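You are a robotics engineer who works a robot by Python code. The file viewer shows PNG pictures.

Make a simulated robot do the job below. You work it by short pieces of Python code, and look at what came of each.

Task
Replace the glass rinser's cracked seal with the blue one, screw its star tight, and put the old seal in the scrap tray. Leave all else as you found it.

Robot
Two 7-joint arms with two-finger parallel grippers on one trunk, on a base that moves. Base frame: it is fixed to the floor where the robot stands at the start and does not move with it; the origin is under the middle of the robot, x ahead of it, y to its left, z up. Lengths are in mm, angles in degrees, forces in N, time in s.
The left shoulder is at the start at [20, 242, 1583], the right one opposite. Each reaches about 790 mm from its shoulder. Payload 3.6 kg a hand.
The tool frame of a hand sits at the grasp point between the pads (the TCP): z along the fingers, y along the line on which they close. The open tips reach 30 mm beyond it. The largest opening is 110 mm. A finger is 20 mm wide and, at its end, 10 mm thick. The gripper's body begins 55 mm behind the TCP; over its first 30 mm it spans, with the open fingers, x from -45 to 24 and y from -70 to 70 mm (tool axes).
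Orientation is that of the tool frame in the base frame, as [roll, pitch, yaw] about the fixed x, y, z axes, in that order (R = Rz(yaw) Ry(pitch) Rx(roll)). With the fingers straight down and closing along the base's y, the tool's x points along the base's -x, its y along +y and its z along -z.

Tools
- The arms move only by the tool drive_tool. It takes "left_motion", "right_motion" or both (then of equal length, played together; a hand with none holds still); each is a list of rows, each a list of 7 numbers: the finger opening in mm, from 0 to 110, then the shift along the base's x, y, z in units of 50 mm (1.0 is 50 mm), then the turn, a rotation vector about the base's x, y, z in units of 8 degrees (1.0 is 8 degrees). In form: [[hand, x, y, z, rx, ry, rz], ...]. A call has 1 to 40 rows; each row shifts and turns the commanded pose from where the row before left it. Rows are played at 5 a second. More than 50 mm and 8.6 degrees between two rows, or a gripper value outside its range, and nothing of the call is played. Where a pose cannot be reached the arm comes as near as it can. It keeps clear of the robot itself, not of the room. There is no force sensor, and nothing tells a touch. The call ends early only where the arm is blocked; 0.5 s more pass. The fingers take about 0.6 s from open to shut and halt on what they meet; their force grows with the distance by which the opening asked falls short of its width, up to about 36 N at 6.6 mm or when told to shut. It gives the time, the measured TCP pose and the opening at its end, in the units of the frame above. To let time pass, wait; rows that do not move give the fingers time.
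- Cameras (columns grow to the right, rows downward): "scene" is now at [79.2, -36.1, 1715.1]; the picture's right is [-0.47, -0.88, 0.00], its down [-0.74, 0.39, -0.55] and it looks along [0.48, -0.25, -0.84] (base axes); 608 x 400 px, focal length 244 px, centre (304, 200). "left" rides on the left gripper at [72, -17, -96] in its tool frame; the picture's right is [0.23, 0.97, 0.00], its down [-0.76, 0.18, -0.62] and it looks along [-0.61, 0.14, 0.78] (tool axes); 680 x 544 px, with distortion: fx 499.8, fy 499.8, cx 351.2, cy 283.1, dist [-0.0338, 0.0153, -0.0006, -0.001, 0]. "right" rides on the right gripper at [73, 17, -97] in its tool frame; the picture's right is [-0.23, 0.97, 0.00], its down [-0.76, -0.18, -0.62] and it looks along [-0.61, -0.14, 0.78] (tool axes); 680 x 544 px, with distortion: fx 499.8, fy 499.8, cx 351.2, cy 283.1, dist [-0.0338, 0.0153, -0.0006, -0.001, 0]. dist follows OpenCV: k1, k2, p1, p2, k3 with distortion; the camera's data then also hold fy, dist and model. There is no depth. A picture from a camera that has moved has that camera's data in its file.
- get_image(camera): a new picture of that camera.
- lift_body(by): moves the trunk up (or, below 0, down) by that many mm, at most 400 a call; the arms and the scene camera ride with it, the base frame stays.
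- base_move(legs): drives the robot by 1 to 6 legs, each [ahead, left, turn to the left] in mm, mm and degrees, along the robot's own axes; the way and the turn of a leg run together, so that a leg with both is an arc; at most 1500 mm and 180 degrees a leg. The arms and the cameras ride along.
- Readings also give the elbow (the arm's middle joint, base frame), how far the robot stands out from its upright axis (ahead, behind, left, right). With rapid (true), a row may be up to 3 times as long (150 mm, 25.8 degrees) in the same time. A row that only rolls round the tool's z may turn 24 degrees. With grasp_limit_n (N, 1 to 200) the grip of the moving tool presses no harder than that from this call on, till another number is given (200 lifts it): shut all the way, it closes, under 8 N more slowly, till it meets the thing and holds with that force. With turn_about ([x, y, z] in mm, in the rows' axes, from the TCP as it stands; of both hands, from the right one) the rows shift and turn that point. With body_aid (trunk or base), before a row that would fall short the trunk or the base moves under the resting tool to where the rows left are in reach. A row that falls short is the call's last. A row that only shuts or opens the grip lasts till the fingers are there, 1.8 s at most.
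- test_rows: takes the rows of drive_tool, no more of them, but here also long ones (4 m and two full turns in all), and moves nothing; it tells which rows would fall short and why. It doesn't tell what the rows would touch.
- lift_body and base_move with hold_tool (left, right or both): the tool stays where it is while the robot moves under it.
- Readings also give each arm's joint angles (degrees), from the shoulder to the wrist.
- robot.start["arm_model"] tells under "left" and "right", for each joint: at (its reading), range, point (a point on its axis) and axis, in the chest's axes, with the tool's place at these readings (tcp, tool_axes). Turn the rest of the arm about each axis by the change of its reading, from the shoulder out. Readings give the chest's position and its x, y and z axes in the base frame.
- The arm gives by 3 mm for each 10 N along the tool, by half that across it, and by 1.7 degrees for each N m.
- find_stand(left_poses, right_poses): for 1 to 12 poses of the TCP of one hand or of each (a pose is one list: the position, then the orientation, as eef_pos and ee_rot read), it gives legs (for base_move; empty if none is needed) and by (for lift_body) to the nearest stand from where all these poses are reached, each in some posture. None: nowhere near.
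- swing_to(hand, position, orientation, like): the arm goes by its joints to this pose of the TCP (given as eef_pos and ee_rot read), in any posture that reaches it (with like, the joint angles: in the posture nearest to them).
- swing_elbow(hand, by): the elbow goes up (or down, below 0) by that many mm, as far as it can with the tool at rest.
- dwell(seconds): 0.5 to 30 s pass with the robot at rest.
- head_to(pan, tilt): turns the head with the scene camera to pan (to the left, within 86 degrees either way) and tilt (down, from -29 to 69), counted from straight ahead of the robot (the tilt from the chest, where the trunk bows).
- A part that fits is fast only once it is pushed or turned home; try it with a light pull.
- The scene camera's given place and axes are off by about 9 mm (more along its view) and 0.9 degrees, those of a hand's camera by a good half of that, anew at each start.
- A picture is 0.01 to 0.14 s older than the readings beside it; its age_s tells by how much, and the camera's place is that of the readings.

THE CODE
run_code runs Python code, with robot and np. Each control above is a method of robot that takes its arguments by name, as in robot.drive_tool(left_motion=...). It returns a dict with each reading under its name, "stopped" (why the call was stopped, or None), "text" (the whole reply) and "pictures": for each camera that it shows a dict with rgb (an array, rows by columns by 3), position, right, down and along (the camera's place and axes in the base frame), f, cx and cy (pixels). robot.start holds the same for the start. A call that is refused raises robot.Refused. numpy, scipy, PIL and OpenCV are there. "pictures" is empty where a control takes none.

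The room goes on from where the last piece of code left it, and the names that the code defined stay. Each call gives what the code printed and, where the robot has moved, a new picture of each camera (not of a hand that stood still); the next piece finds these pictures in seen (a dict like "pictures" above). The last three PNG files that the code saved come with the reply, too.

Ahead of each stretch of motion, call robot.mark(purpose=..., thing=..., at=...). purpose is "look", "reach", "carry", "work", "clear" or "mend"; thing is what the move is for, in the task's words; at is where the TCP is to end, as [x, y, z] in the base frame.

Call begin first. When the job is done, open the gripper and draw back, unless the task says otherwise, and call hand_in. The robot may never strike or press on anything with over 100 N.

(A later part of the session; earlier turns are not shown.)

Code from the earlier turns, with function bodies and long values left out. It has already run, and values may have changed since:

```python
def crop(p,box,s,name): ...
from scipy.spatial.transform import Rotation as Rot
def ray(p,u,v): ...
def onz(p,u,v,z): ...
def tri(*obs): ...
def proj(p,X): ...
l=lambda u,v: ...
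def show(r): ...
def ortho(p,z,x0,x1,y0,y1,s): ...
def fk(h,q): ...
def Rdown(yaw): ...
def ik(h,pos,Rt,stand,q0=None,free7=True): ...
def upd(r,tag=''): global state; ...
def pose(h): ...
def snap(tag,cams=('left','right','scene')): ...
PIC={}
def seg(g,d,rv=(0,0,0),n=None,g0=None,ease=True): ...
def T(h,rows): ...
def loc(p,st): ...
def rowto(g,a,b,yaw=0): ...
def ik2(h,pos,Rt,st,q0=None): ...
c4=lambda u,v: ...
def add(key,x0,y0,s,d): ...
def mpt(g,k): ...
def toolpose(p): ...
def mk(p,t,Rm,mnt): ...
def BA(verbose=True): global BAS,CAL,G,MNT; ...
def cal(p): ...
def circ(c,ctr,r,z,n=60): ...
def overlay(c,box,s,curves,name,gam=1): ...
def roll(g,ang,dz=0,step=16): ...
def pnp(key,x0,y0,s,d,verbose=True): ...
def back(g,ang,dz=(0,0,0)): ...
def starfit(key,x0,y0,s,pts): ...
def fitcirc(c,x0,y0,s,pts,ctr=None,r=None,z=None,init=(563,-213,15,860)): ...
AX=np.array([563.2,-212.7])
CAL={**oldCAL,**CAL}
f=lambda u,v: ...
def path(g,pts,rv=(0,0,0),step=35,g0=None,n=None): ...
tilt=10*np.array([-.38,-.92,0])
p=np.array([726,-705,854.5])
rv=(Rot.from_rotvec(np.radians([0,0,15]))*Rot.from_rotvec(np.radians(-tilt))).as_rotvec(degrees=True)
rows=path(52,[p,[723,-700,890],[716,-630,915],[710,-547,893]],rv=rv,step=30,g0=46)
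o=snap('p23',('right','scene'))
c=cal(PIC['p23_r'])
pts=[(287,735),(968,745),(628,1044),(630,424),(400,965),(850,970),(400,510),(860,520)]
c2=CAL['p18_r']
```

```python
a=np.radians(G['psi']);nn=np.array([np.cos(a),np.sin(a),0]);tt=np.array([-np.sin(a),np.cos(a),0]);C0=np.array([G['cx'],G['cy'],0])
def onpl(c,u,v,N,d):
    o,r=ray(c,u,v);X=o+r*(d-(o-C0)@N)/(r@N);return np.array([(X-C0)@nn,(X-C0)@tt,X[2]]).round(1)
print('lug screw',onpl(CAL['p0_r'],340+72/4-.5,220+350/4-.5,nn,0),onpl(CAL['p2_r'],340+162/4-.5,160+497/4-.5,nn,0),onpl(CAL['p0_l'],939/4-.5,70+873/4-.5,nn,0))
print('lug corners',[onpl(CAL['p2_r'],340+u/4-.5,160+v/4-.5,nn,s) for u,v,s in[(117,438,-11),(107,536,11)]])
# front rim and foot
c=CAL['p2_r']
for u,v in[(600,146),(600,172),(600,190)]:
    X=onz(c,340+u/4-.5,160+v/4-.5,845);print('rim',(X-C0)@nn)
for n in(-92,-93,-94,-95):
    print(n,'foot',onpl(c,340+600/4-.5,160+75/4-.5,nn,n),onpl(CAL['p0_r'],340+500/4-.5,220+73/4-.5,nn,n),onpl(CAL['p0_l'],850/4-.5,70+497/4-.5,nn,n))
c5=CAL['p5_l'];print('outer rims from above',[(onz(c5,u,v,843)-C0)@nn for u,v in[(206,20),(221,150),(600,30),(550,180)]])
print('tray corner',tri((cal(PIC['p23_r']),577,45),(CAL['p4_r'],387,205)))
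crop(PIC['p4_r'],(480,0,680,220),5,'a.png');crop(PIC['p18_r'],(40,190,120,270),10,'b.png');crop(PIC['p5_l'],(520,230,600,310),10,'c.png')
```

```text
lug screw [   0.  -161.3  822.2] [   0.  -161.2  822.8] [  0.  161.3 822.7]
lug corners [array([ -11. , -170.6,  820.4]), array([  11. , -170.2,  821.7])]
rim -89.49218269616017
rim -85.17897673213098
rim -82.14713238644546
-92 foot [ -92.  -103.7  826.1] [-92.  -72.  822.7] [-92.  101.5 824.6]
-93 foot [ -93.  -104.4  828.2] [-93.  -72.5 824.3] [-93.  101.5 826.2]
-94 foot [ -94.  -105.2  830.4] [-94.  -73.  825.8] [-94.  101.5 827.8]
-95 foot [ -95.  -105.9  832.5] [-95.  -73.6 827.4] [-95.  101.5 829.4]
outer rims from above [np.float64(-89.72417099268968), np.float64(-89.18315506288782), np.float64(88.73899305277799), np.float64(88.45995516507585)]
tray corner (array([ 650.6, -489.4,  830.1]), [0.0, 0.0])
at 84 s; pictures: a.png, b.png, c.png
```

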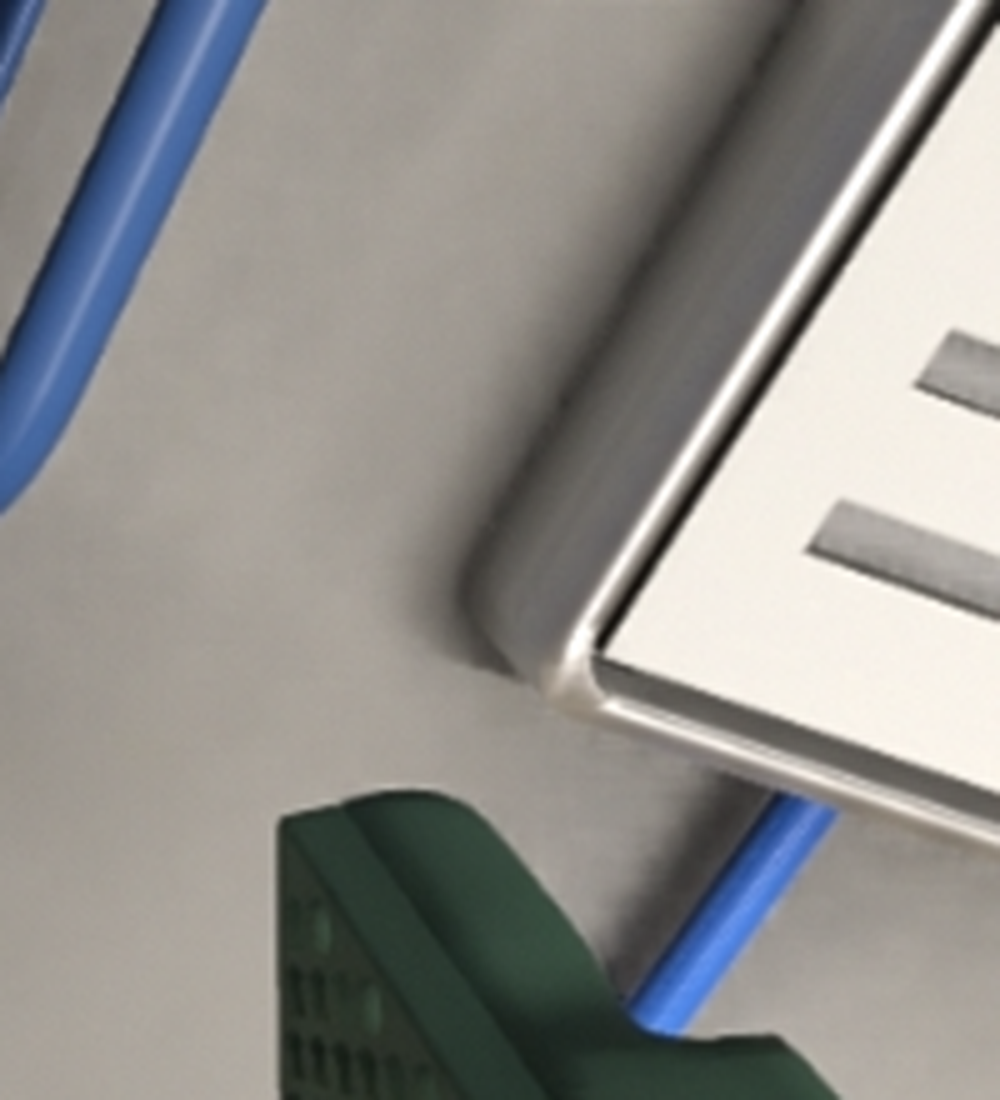

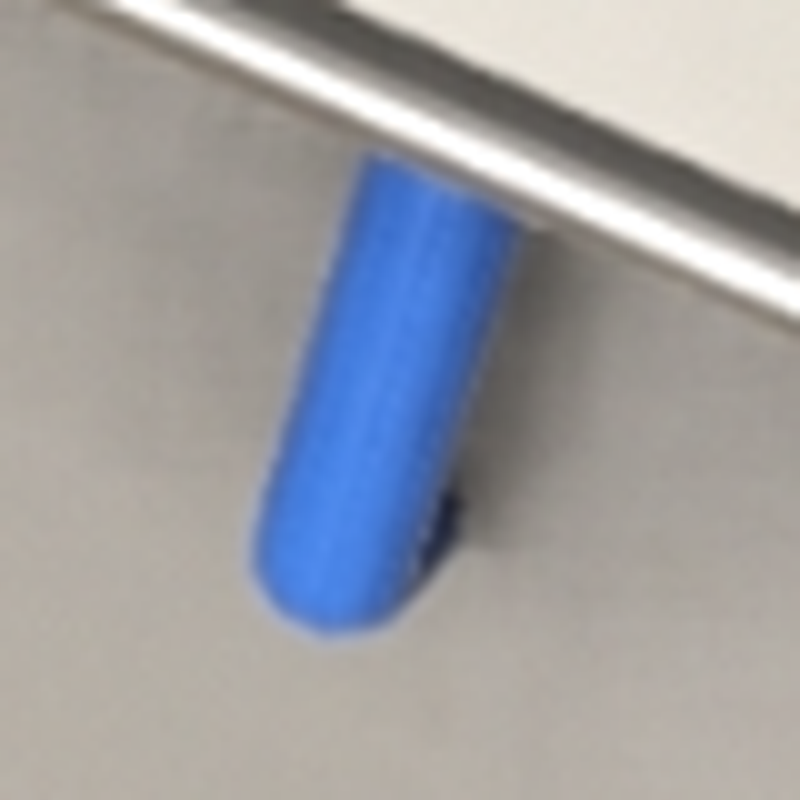

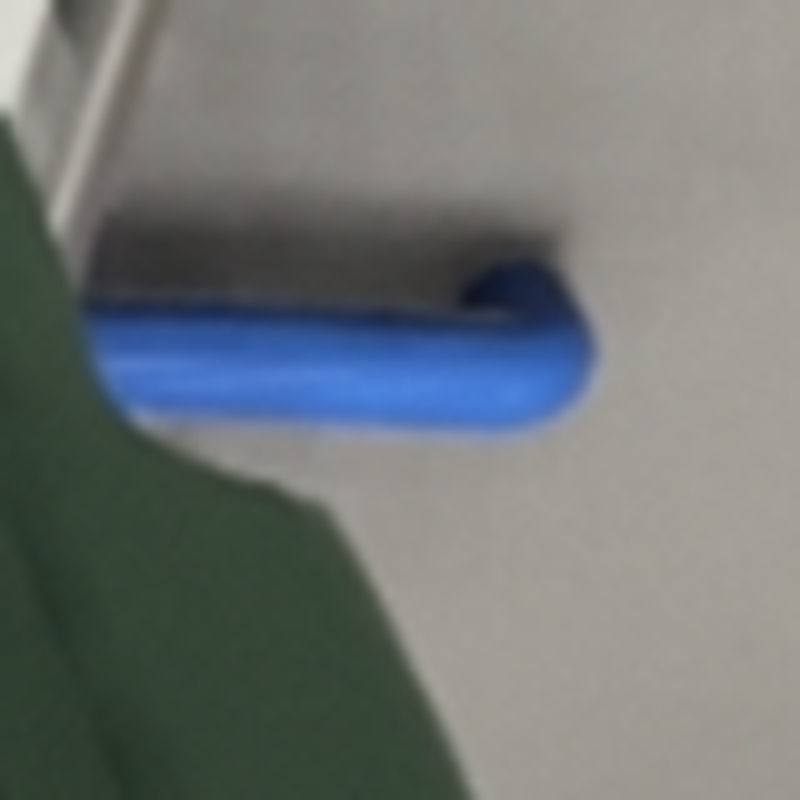

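```python
d=np.array([710.6,-545.5,852.2])-cal(PIC['p23_r'])['tcp']
rows=[[48,d[0]/50,d[1]/50,-14/50,0,0,0],[46,0,0,-16/50,0,0,0],[46,0,0,(d[2]+30)/50,0,0,0]]
upd(robot.drive_tool(right_motion=rows));o=snap('p24',('right',))
c=cal(o['right']);print(c['tcp'])
overlay(c,(270,150,420,300),7,[(circ(c,(710.6,-545.5),14.85,829.5),(255,0,0))],'a.png',.7)
```

```text
t 84.7 stopped None
  left [588.2, 49.5, 987.1] [180.0, -0.1, -102.7] gap 28.3 q [96.9, 31.6, -118.6, 87.2, 115.6, -74.6, 139.5] el [376.6, 199.8, 1303.7]
  right [711.2, -546.4, 852.4] [179.6, -0.1, -154.0] gap 45.7 q [36.0, 7.9, 25.3, 60.3, 135.4, 113.9, 102.8] el [432.3, -483.7, 1057.4]
[ 710.76499152 -546.25904428  851.71229279]
at 85 s; pictures: scene, right, a.png
```

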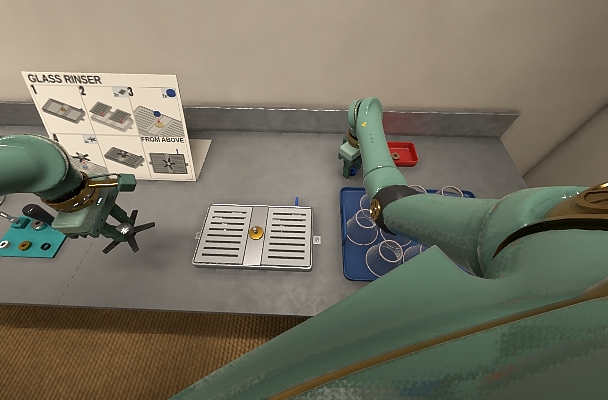

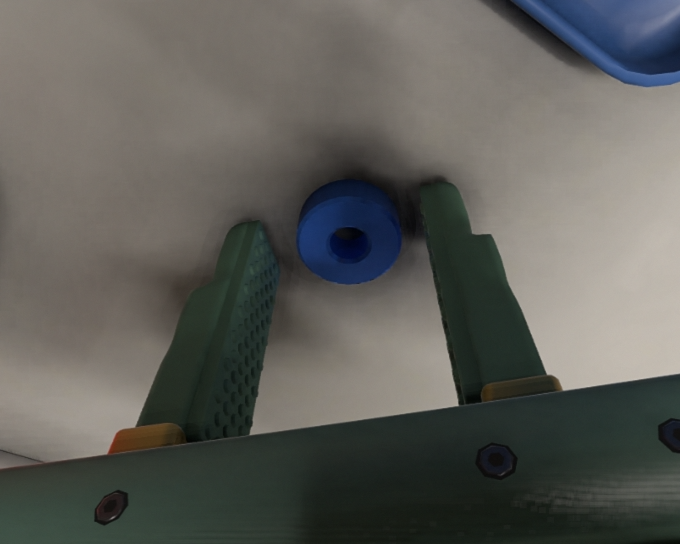

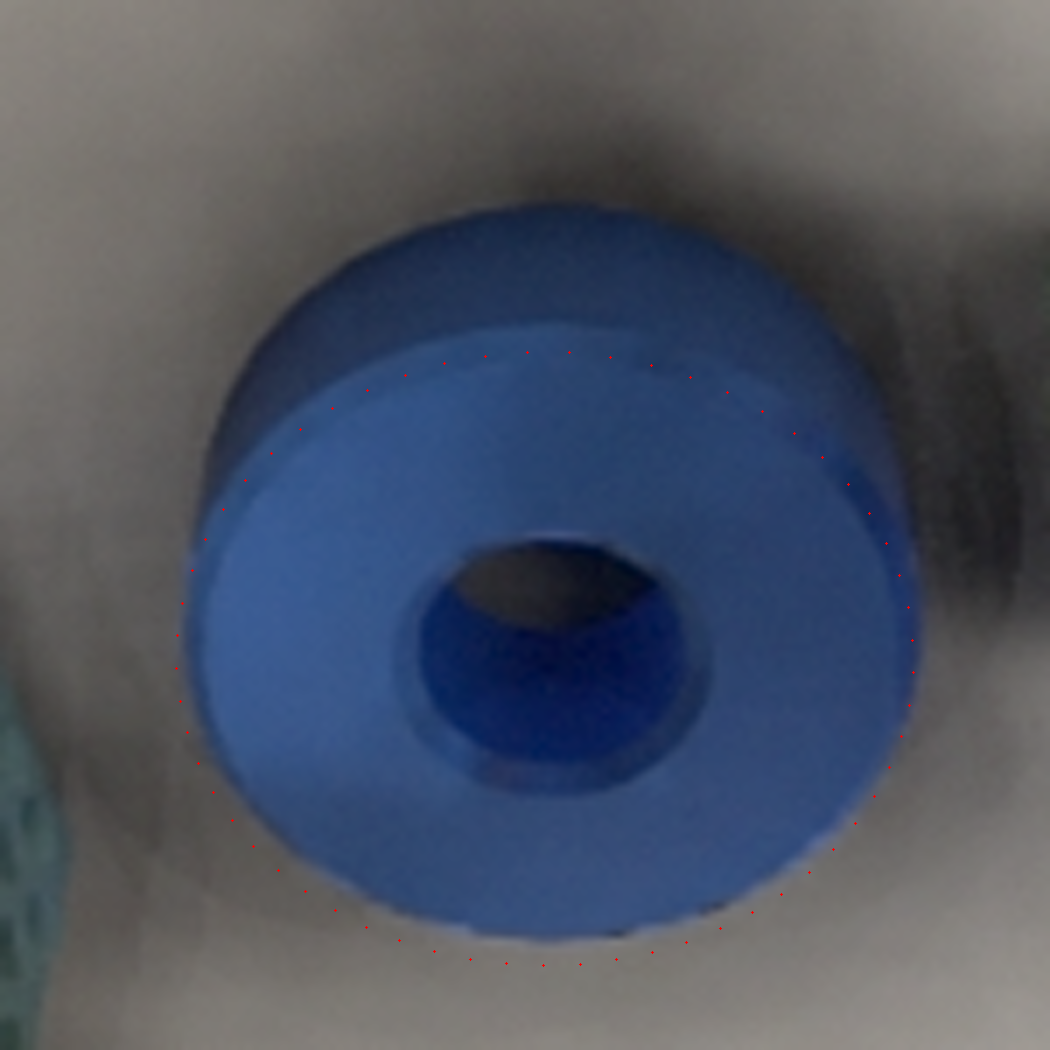

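```python
upd(robot.drive_tool(right_motion=[[0,0,0,0,0,0,0]],grasp_limit_n=16))
p=np.array([710.6,-545.5,852.2])
robot.mark(purpose='carry',thing='blue seal',at=[563,-213,886])
rows=path(0,[p,[707,-535,890],[665,-430,945],[590,-265,945],[563.2,-212.7,920]],step=36)
upd(robot.drive_tool(right_motion=rows));o=snap('p25',('right','scene'))
crop(o['right'],(200,60,500,360),4,'a.png');crop(o['scene'],(330,125,470,225),9,'b.png')
```

```text
t 86.1 stopped None
  left [588.2, 49.5, 987.1] [180.0, -0.1, -102.7] gap 28.3 q [96.9, 31.5, -118.6, 87.2, 115.6, -74.6, 139.5] el [376.6, 199.8, 1303.7]
  right [712.3, -545.3, 852.9] [-180.0, 0.0, -153.8] gap 28.1 q [35.9, 7.7, 25.3, 60.7, 135.3, 113.9, 102.8] el [429.1, -484.3, 1059.6]
 t 89.1 stopped None
  left [588.0, 49.7, 987.2] [180.0, -0.1, -102.7] gap 28.3 q [96.8, 31.5, -118.6, 87.1, 115.6, -74.6, 139.4] el [374.0, 200.1, 1303.9]
  right [561.3, -215.4, 922.5] [-180.0, 0.0, -153.8] gap 28.1 q [24.5, -5.1, -28.2, 92.9, 124.0, 150.3, 134.7] el [357.6, -401.2, 1022.4]
at 89 s; pictures: scene, right, a.png, b.png
```

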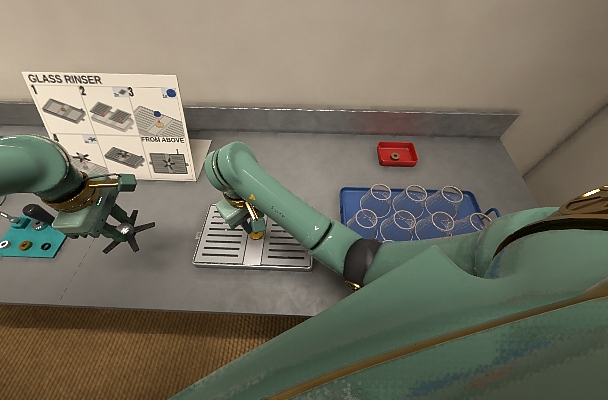

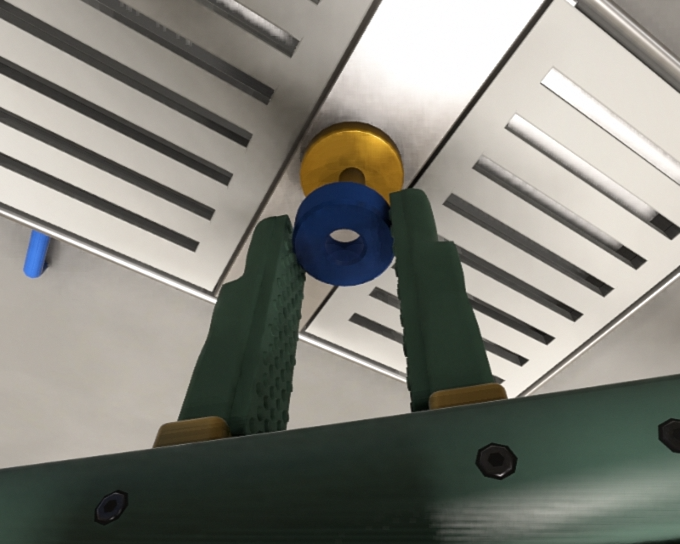

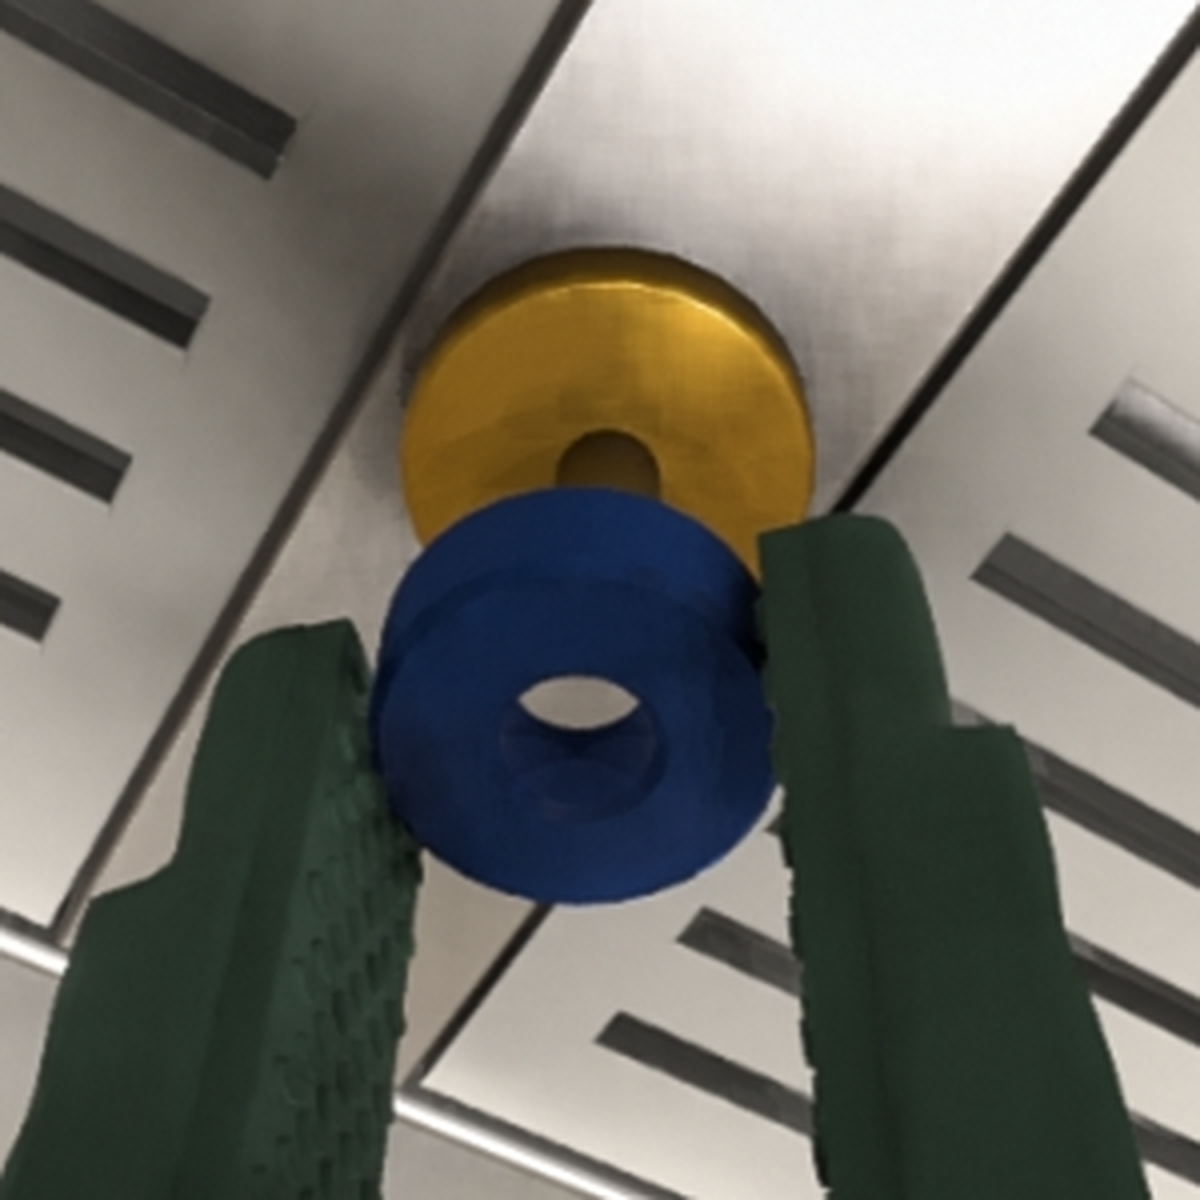

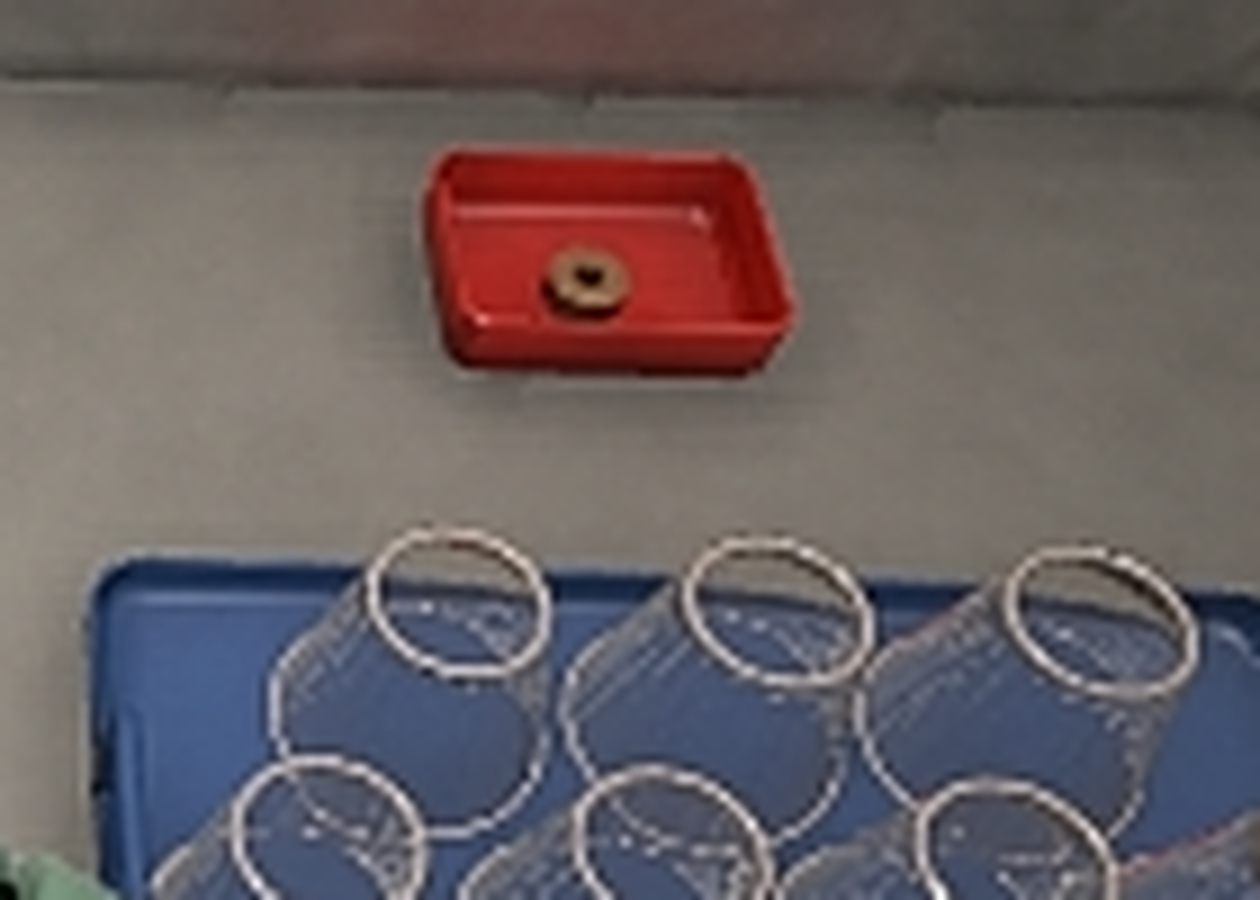

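```python
c25=pnp('p25_r',200,60,4,dict(Ri4=(284,149),Ri5=(200,323),Ri6=(121,481),Ri7=(51,620),Li3=(1110,405),Li4=(989,555),Li7=(690,924),Li8=(607,1027)))
c19=pnp('p19_r',200,60,4,dict(Ri4=(294,34),Ri5=(184,268),Ri6=(85,471),Li7=(784,1018),Li8=(678,1136),Li6=(901,885)))
c20=pnp('p20_r',200,60,4,dict(Ri4=(252,91),Ri5=(167,268),Ri6=(90,426),Ri7=(21,568),Li3=(1077,354),Li4=(958,506),Li8=(578,985)))
b,e=fitcirc(c25,200,60,4,[(376,735),(581,903),(420,848),(740,838),(580,569),(440,615),(715,615)],z=c25['tcp'][2]-22.5,init=(563,-213,15,900));print(b,e,'offset to tcp',b[:2]-c25['tcp'][:2])
o_,e=fitcirc(c19,200,60,4,[(368,735),(578,903),(420,848),(738,842),(578,550),(786,735)],z=863,init=(563,-213,15,900));print(o_,e)
print('flange now',fitcirc(c25,200,60,4,[(402,460),(814,460),(608,283),(460,340),(757,340)],z=852.6))
print('flange p19',fitcirc(c19,200,60,4,[(330,640),(829,640),(578,431),(400,495),(757,495)],z=852.6))
print('stud p19',fitcirc(c19,200,60,4,[(514,822),(634,822),(574,772),(574,873)],z=873))
```

```text
p25_r tcp [ 561.11 -215.21  921.45] corr [-0.41  0.11 -0.41  0.    0.01 -0.03] rms 0.46
p19_r tcp [ 580.94 -217.68  885.17] corr [16.66 -5.19 -0.11 -0.06 -0.    0.02] rms 2.83
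p20_r tcp [ 564.17 -211.43  924.67] corr [-0.   -0.64  0.27 -0.    0.   -0.03] rms 0.42
[ 561.46 -215.53   14.29  898.95] 0.32 offset to tcp [ 0.35301911 -0.32383204]
[ 580.36 -218.28   14.84  863.  ] 0.21
flange now (array([ 563.6 , -212.65,   18.53,  852.6 ]), np.float64(0.03))
flange p19 (array([ 580.38, -218.12,   18.55,  852.6 ]), np.float64(0.03))
stud p19 (array([ 580.39, -218.3 ,    4.08,  873.  ]), np.float64(0.09))
at 89 s; pictures: none, as the robot has not moved
```

```python
upd(robot.drive_tool(right_motion=[[0,2.9/50,2.85/50,-7/50,0,0,0],[0,0,0,-6.5/50,0,0,0]]));o=snap('p26',('right',))
crop(o['right'],(200,60,500,360),4,'a.png')
```

```text
t 89.9 stopped None
  left [588.1, 49.6, 987.1] [180.0, -0.1, -102.7] gap 28.3 q [96.8, 31.5, -118.6, 87.1, 115.6, -74.6, 139.4] el [374.0, 200.1, 1303.9]
  right [565.9, -212.2, 906.2] [179.9, 0.0, -153.8] gap 28.1 q [23.2, -7.9, -25.2, 89.8, 124.9, 143.7, 136.3] el [349.0, -386.3, 1021.6]
at 90 s; pictures: scene, right, a.png
```

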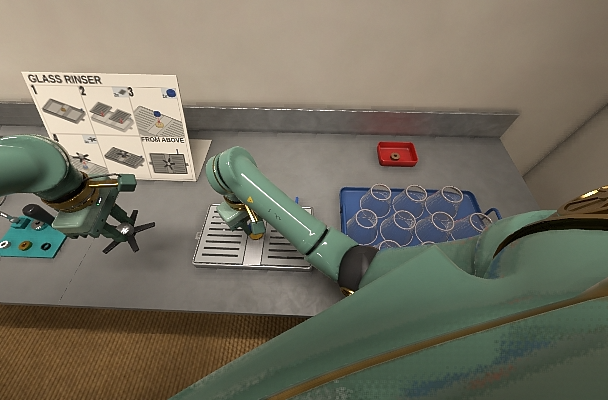

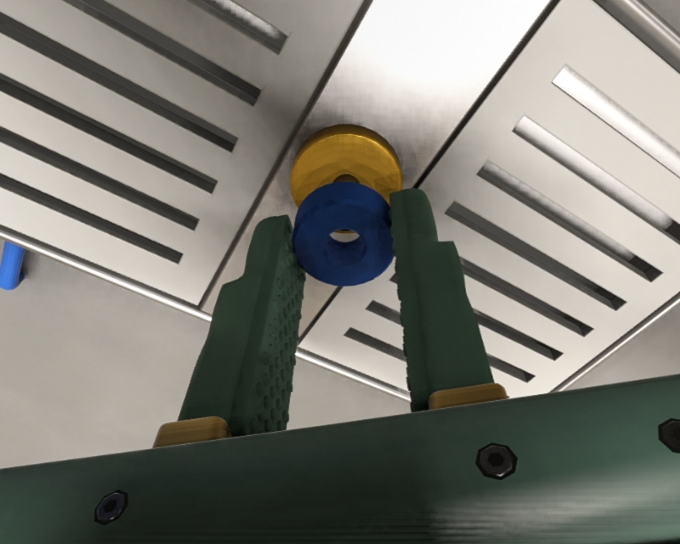

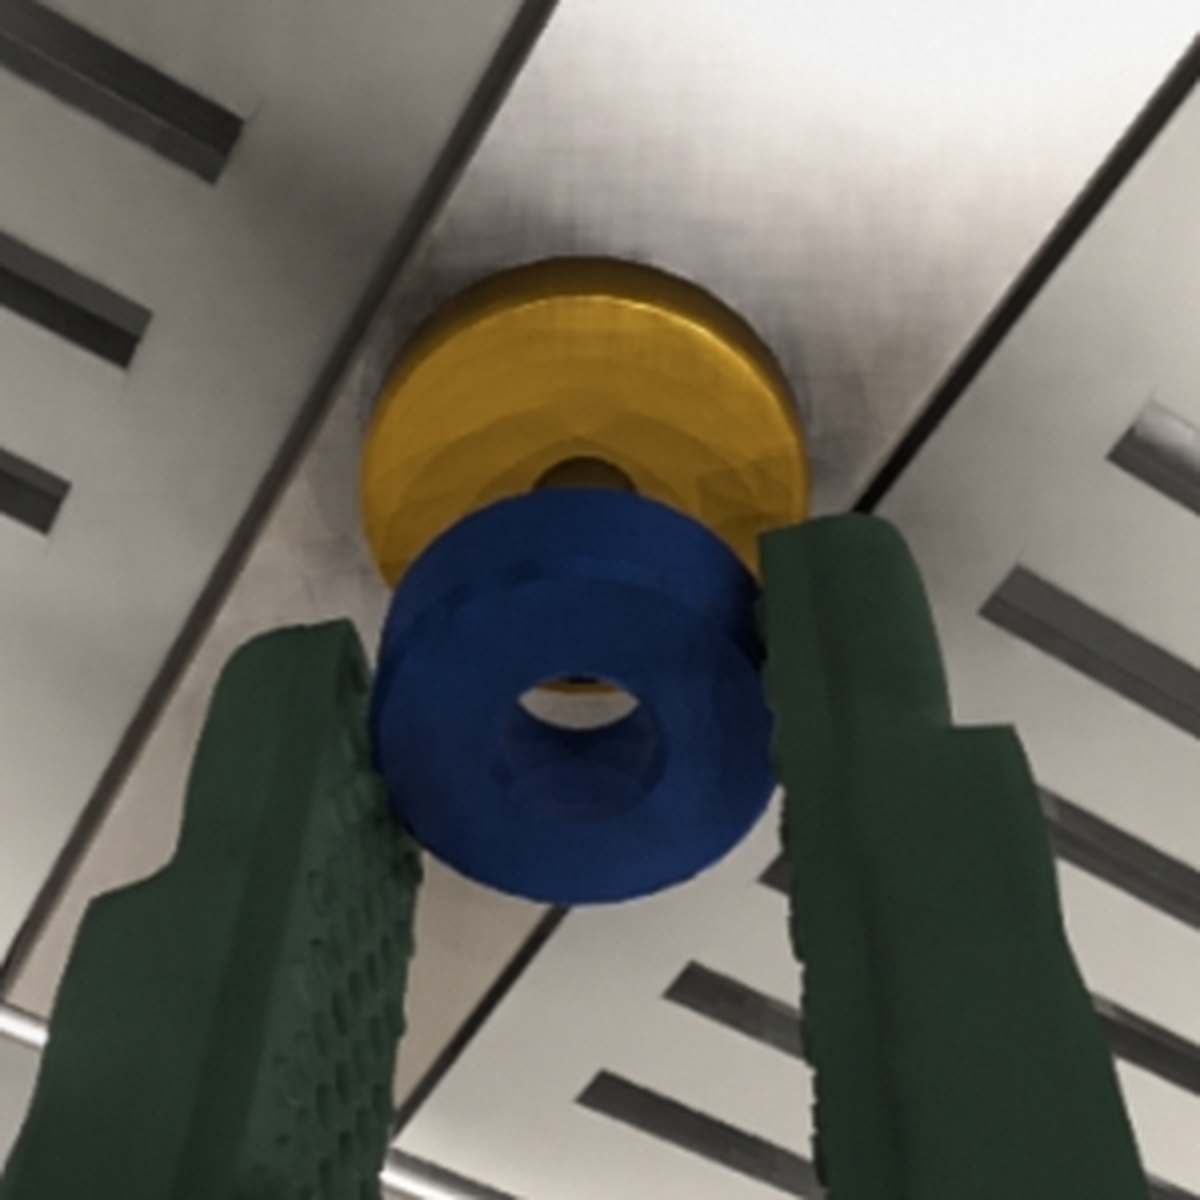

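```python
c26=pnp('p26_r',200,60,4,dict(Ri4=(229,153),Ri5=(140,342),Ri6=(60,510),Li3=(1128,430),Li4=(999,588),Li7=(677,978),Li8=(589,1085)))
print('flange now',fitcirc(c26,200,60,4,[(361,490),(809,490),(585,294),(420,362),(750,362),(585,694)],z=852.6))
print('seal',fitcirc(c26,200,60,4,[(370,735),(581,904),(420,850),(740,840),(580,555)],z=c26['tcp'][2]-22.5,init=(563,-213,15,900)))
```

```text
p26_r tcp [ 564.94 -212.41  907.03] corr [-0.53 -0.4   0.37 -0.   -0.03 -0.  ] rms 0.36
flange now (array([ 563.05, -212.72,   18.33,  852.6 ]), np.float64(0.19))
seal (array([ 564.79, -212.82,   14.79,  884.53]), np.float64(0.26))
at 90 s; pictures: none, as the robot has not moved
```

```python
rows=[[0,-1.4/50,0,-0.5/50,0,0,0]]+[[0,0,0,z/50,0,0,0] for z in(-2,-3,-4,-5,-5,-3)]
upd(robot.drive_tool(right_motion=rows));o=snap('p27',('right',))
c=cal(o['right']);print(c['tcp'])
crop(o['right'],(200,60,500,360),4,'a.png')
```

```text
t 91.6 stopped None
  left [588.0, 49.9, 987.3] [180.0, -0.1, -102.7] gap 28.3 q [96.8, 31.5, -118.6, 87.0, 115.6, -74.6, 139.4] el [374.0, 200.1, 1303.9]
  right [565.5, -212.3, 886.5] [-180.0, 0.0, -153.8] gap 28.1 q [21.8, -8.5, -24.2, 86.9, 128.8, 136.3, 140.6] el [341.8, -390.1, 1020.7]
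[ 565.03035534 -212.71186693  885.90131967]
at 92 s; pictures: scene, right, a.png
```

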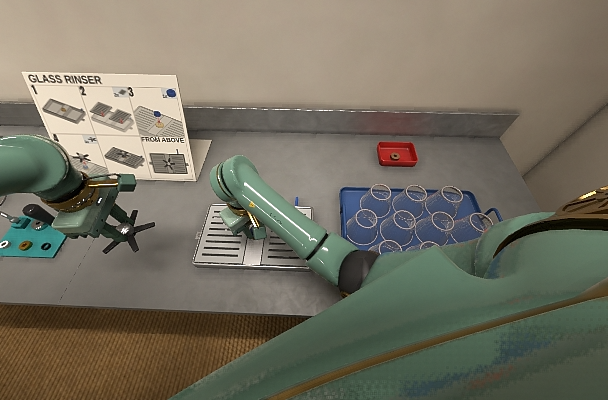

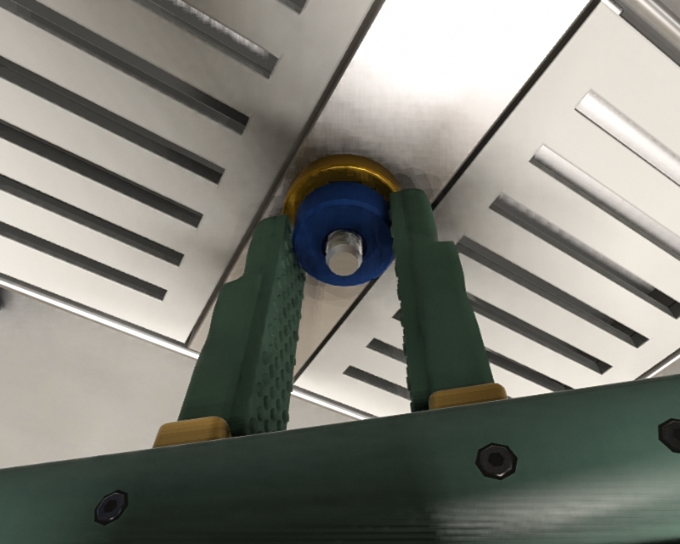

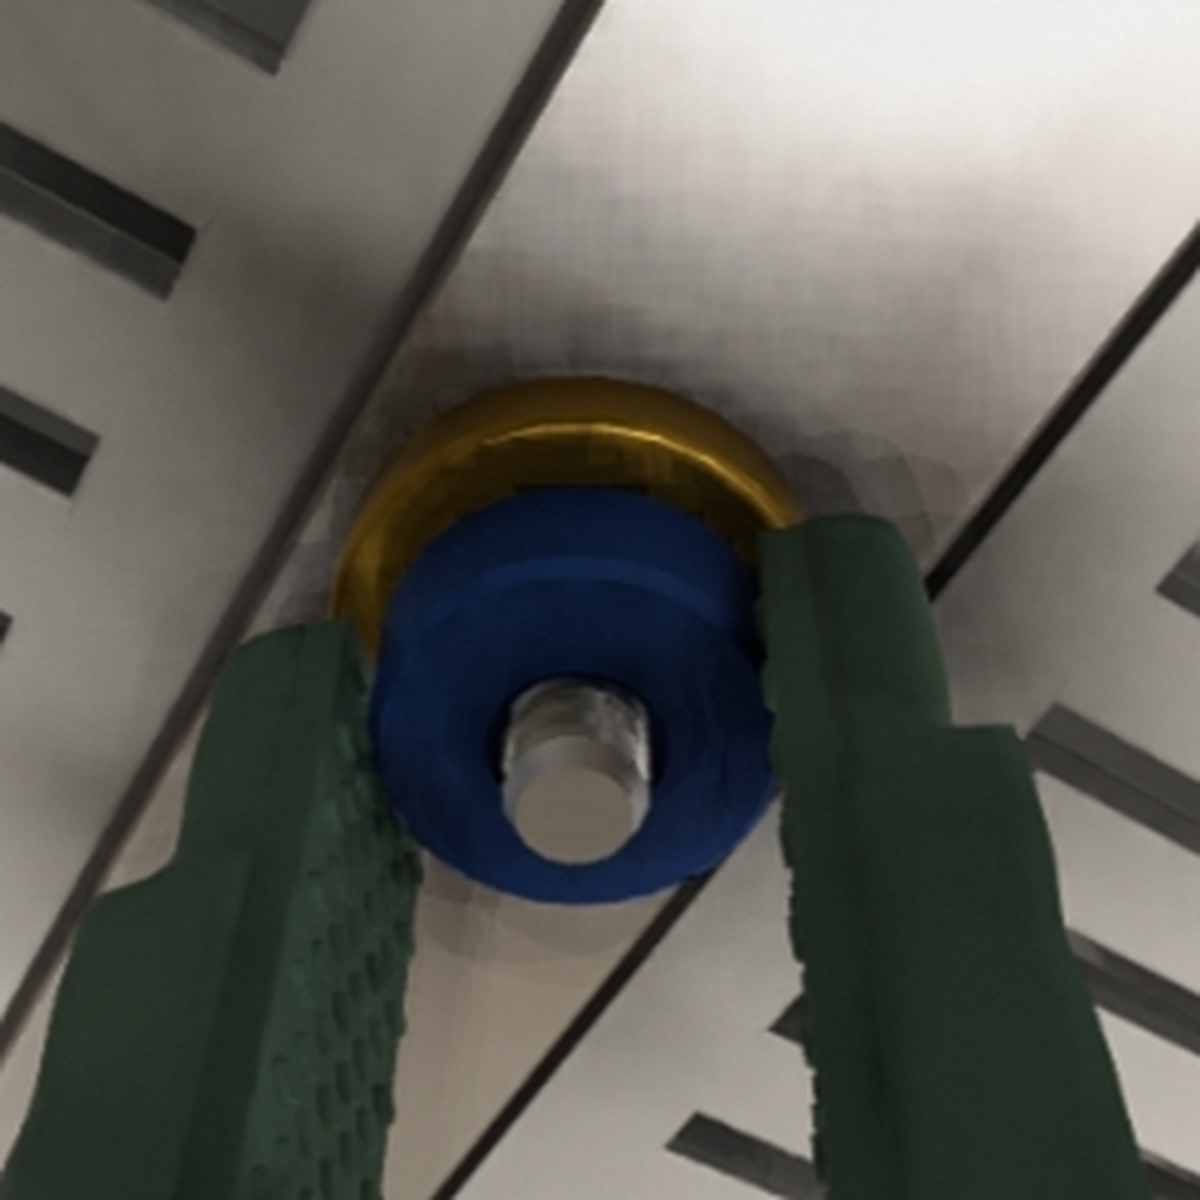

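```python
upd(robot.drive_tool(right_motion=[[0,0,0,-2.2/50,0,0,0],[0,0,0,0,0,0,0],[46,0,0,0,0,0,0]]));o=snap('p28',('right',))
c=cal(o['right']);print(c['tcp'])
crop(o['right'],(200,60,500,360),4,'a.png')
```

```text
t 92.5 stopped None
  left [588.3, 50.0, 987.1] [180.0, -0.1, -102.7] gap 28.3 q [96.8, 31.5, -118.6, 87.1, 115.6, -74.6, 139.4] el [374.0, 200.1, 1303.9]
  right [564.3, -213.4, 883.7] [-180.0, 0.0, -153.8] gap 45.5 q [21.5, -8.8, -24.0, 86.7, 128.8, 135.4, 140.9] el [340.0, -386.0, 1019.1]
[ 564.04386609 -212.53363998  882.71624936]
at 93 s; pictures: scene, right, a.png
```

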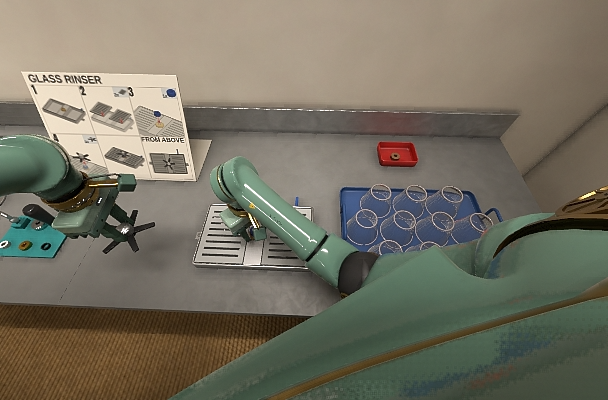

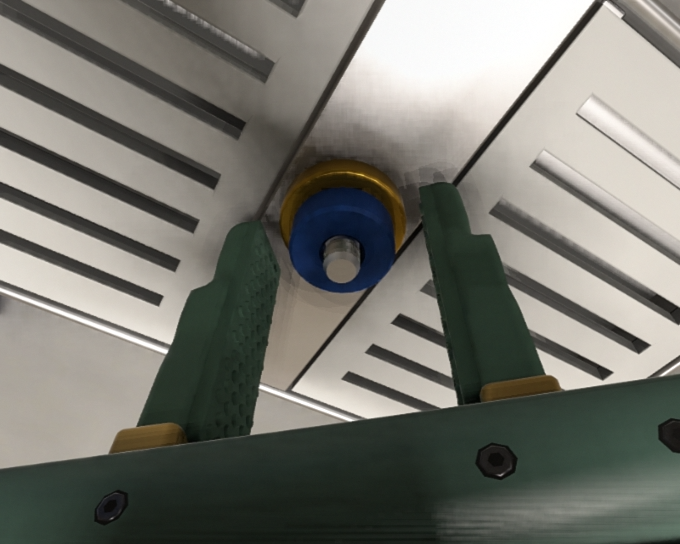

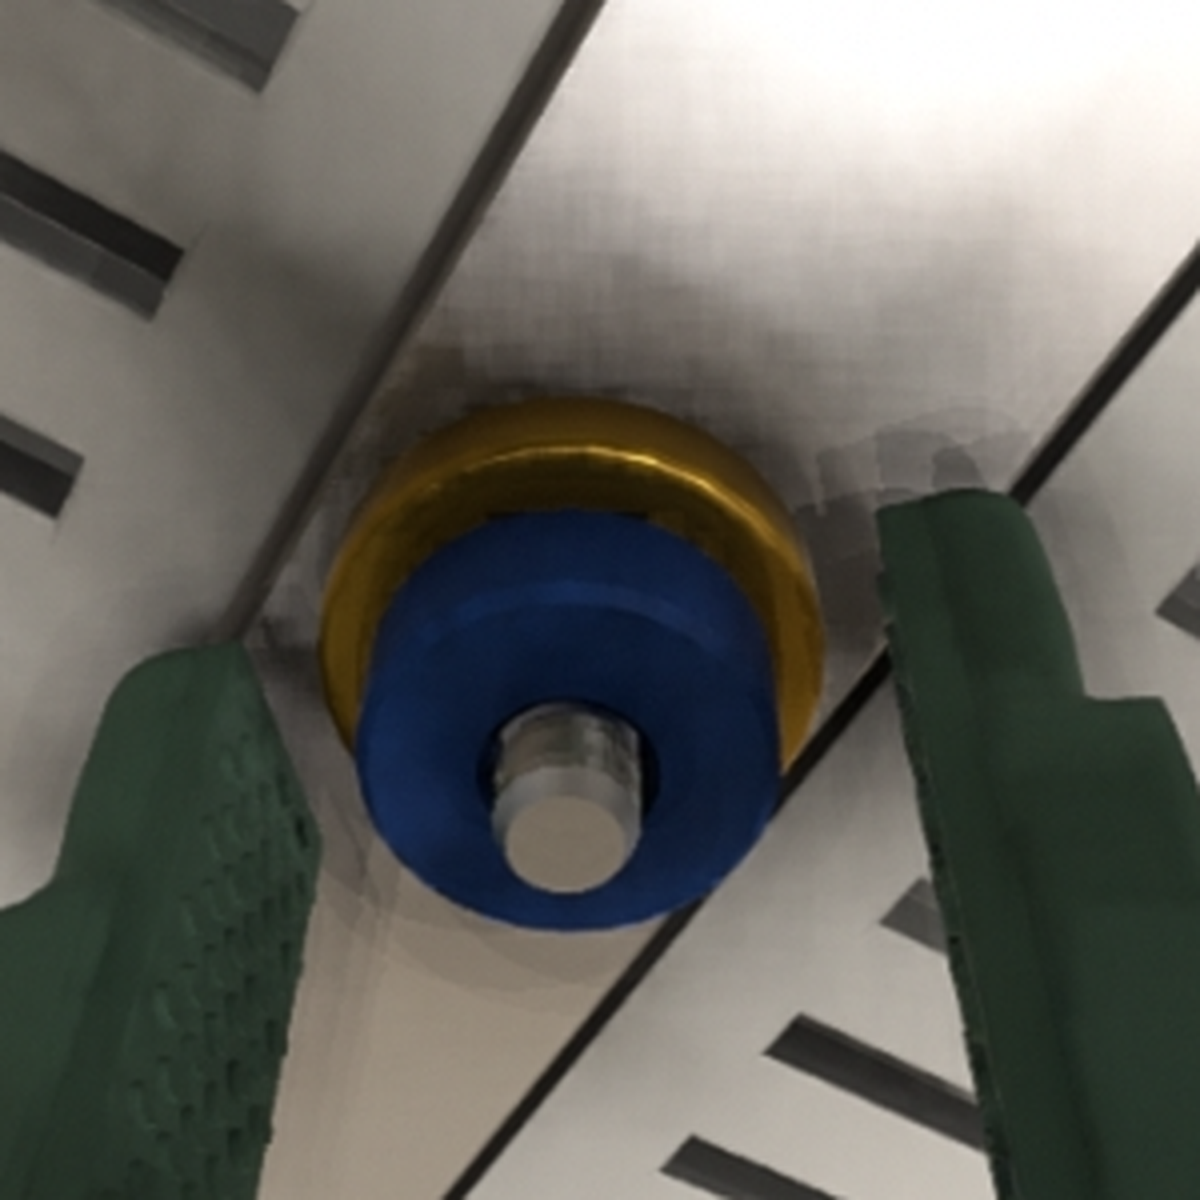

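```python
pr=np.array([564,-212.6,883]);pl=np.array([587.5,49.7,986.8])
rrows=path(70,[pr,[564,-216,925],[572,-300,975],[585,-490,990]],g0=46,n=11)+[[70,0,0,0,0,0,0]]*4
lrows=[[0,0,0,0,0,0,0]]*4+path(0,[pl,[572,-110,975],[564,-198,948],[563.4,-212.1,927]],n=11)
print(robot.test_rows(left_motion=lrows,right_motion=rrows)['text'])
robot.mark(purpose='carry',thing='star of the glass rinser',at=[563,-212,913])
upd(robot.drive_tool(left_motion=lrows,right_motion=rrows));o=snap('p29')
crop(o['left'],(160,0,560,400),3,'a.png');print(cal(o['left'])['tcp'])
```

```text
every row is in reach
 t 95.9 stopped None
  left [565.4, -212.8, 925.3] [180.0, -0.1, -102.7] gap 28.3 q [87.8, -6.4, -120.1, 72.6, 113.1, -70.7, 164.0] el [440.6, 9.9, 1259.1]
  right [587.8, -490.9, 990.2] [179.9, 0.0, -153.8] gap 69.9 q [17.9, 38.2, -9.4, 114.5, 155.6, 158.9, 121.2] el [364.0, -633.7, 1068.1]
[ 564.81395954 -212.1059066   925.01720449]
at 96 s; pictures: scene, right, left, a.png
```

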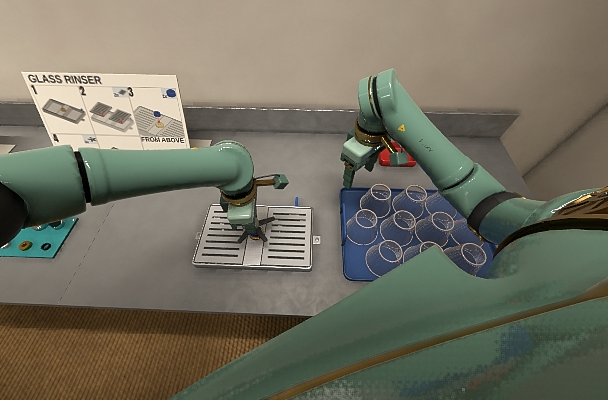

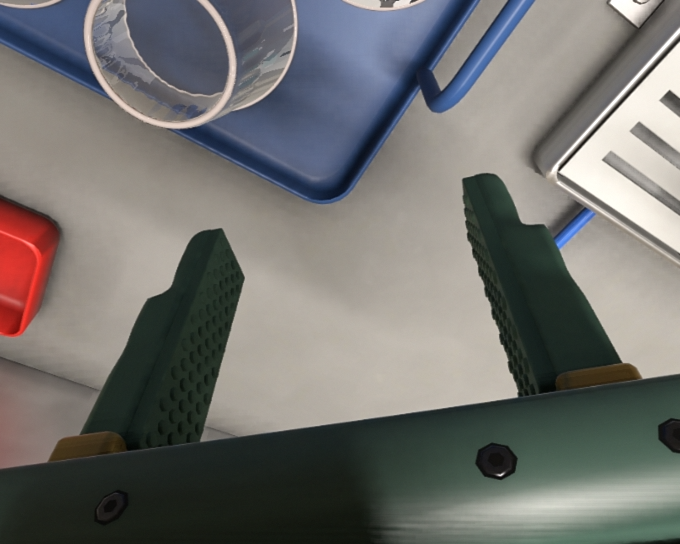

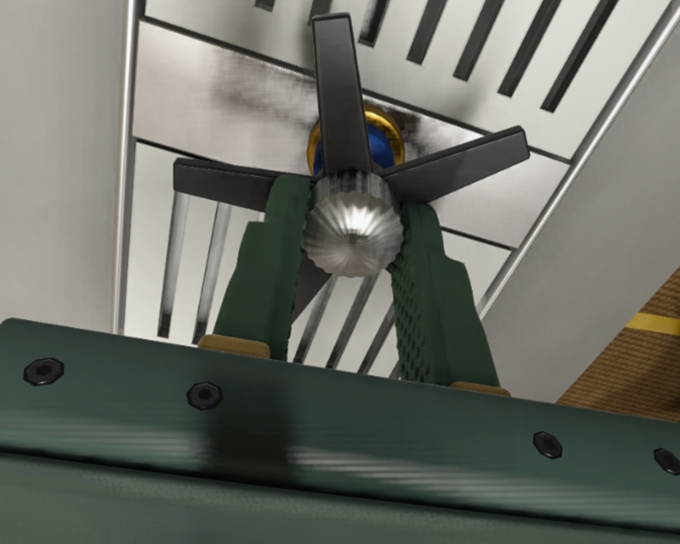

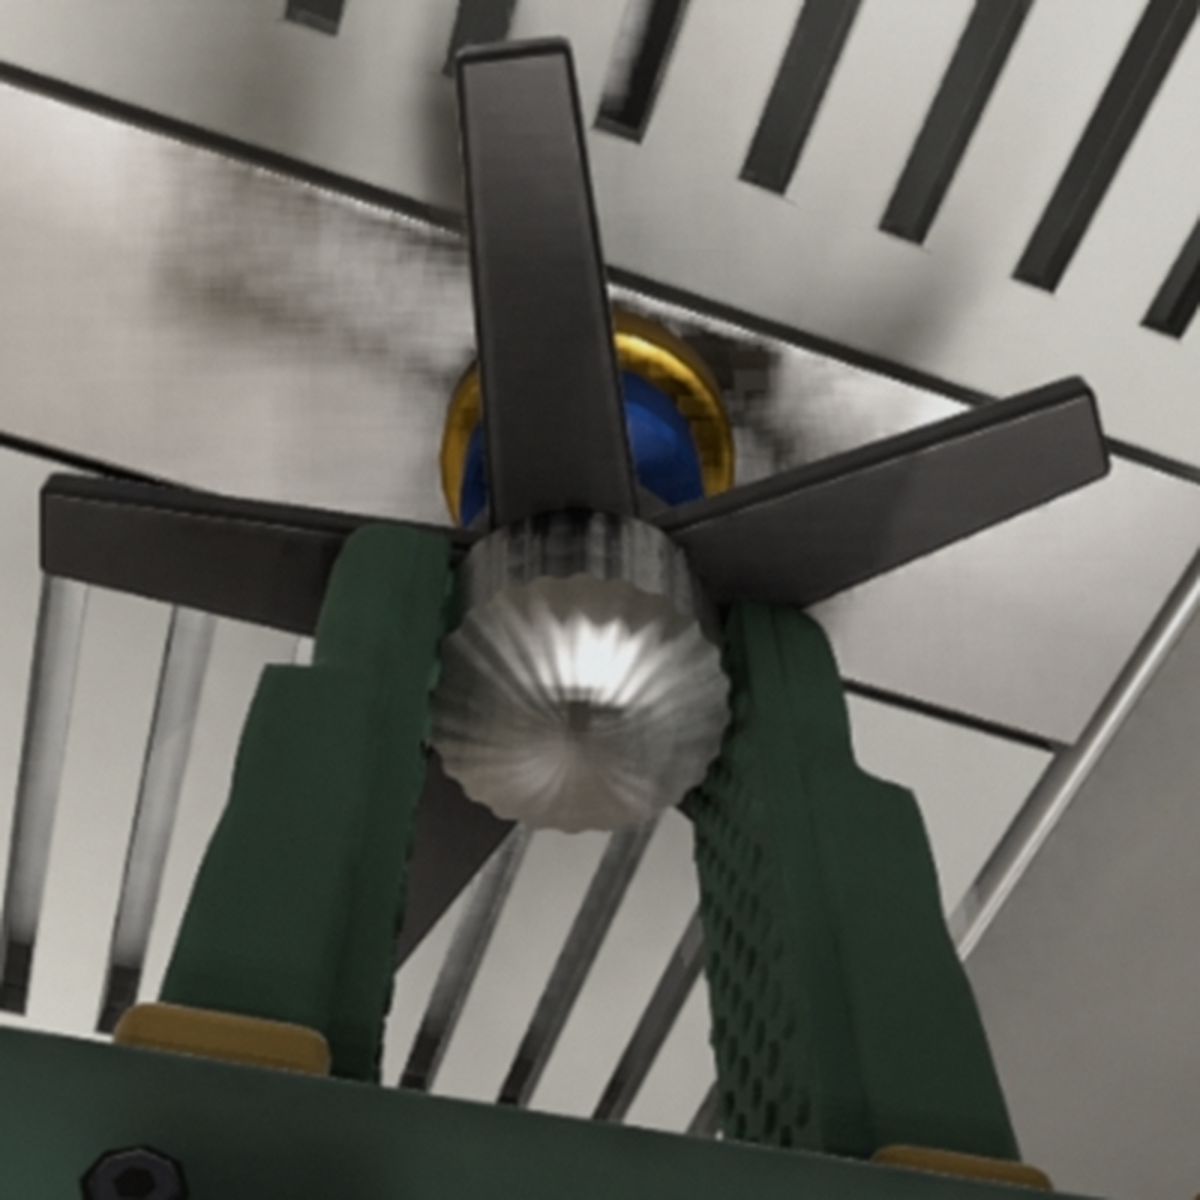

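```python
pnp('p29_l',160,0,3,dict(Ri7=(310,29),Ri5=(616,135),Ri4=(761,188),Ri3=(900,238),Ri2=(1033,286),Ri1=(1161,332),Lo8=(12,1012)))
s=starfit('p29_l',160,0,3,{0:(514,58),1:(43,533),4:(1100,433)})
```

```text
p29_l tcp [ 564.71 -212.62  925.42] corr [-0.11 -0.51  0.4   0.04 -0.04 -0.19] rms 0.64
p29_l star [ 564.38 -213.45  893.31] ang 275.9 mod72 59.9 in tool [ 0.82  0.1  32.11] rms 0.43
at 96 s; pictures: none, as the robot has not moved
```

```python
rows=[[0,-1.3/50,0.5/50,-4/50,0,0,0]]+[[0,0,0,z/50,0,0,0] for z in(-3.5,-3,-2.5)]
upd(robot.drive_tool(left_motion=rows));o=snap('p30',('left',))
crop(o['left'],(160,0,560,400),3,'a.png');print(cal(o['left'])['tcp'])
```

```text
t 96.9 stopped None
  left [564.6, -211.6, 914.5] [-179.8, -0.2, -102.8] gap 28.1 q [86.4, -6.6, -120.7, 72.0, 111.4, -69.4, 163.9] el [441.7, 6.1, 1249.5]
  right [588.5, -490.5, 989.1] [179.8, 0.0, -153.8] gap 69.9 q [17.9, 38.1, -9.4, 114.4, 155.6, 158.9, 121.2] el [364.0, -633.7, 1068.1]
[ 563.99215385 -210.97654619  913.72333977]
at 97 s; pictures: scene, left, a.png
```

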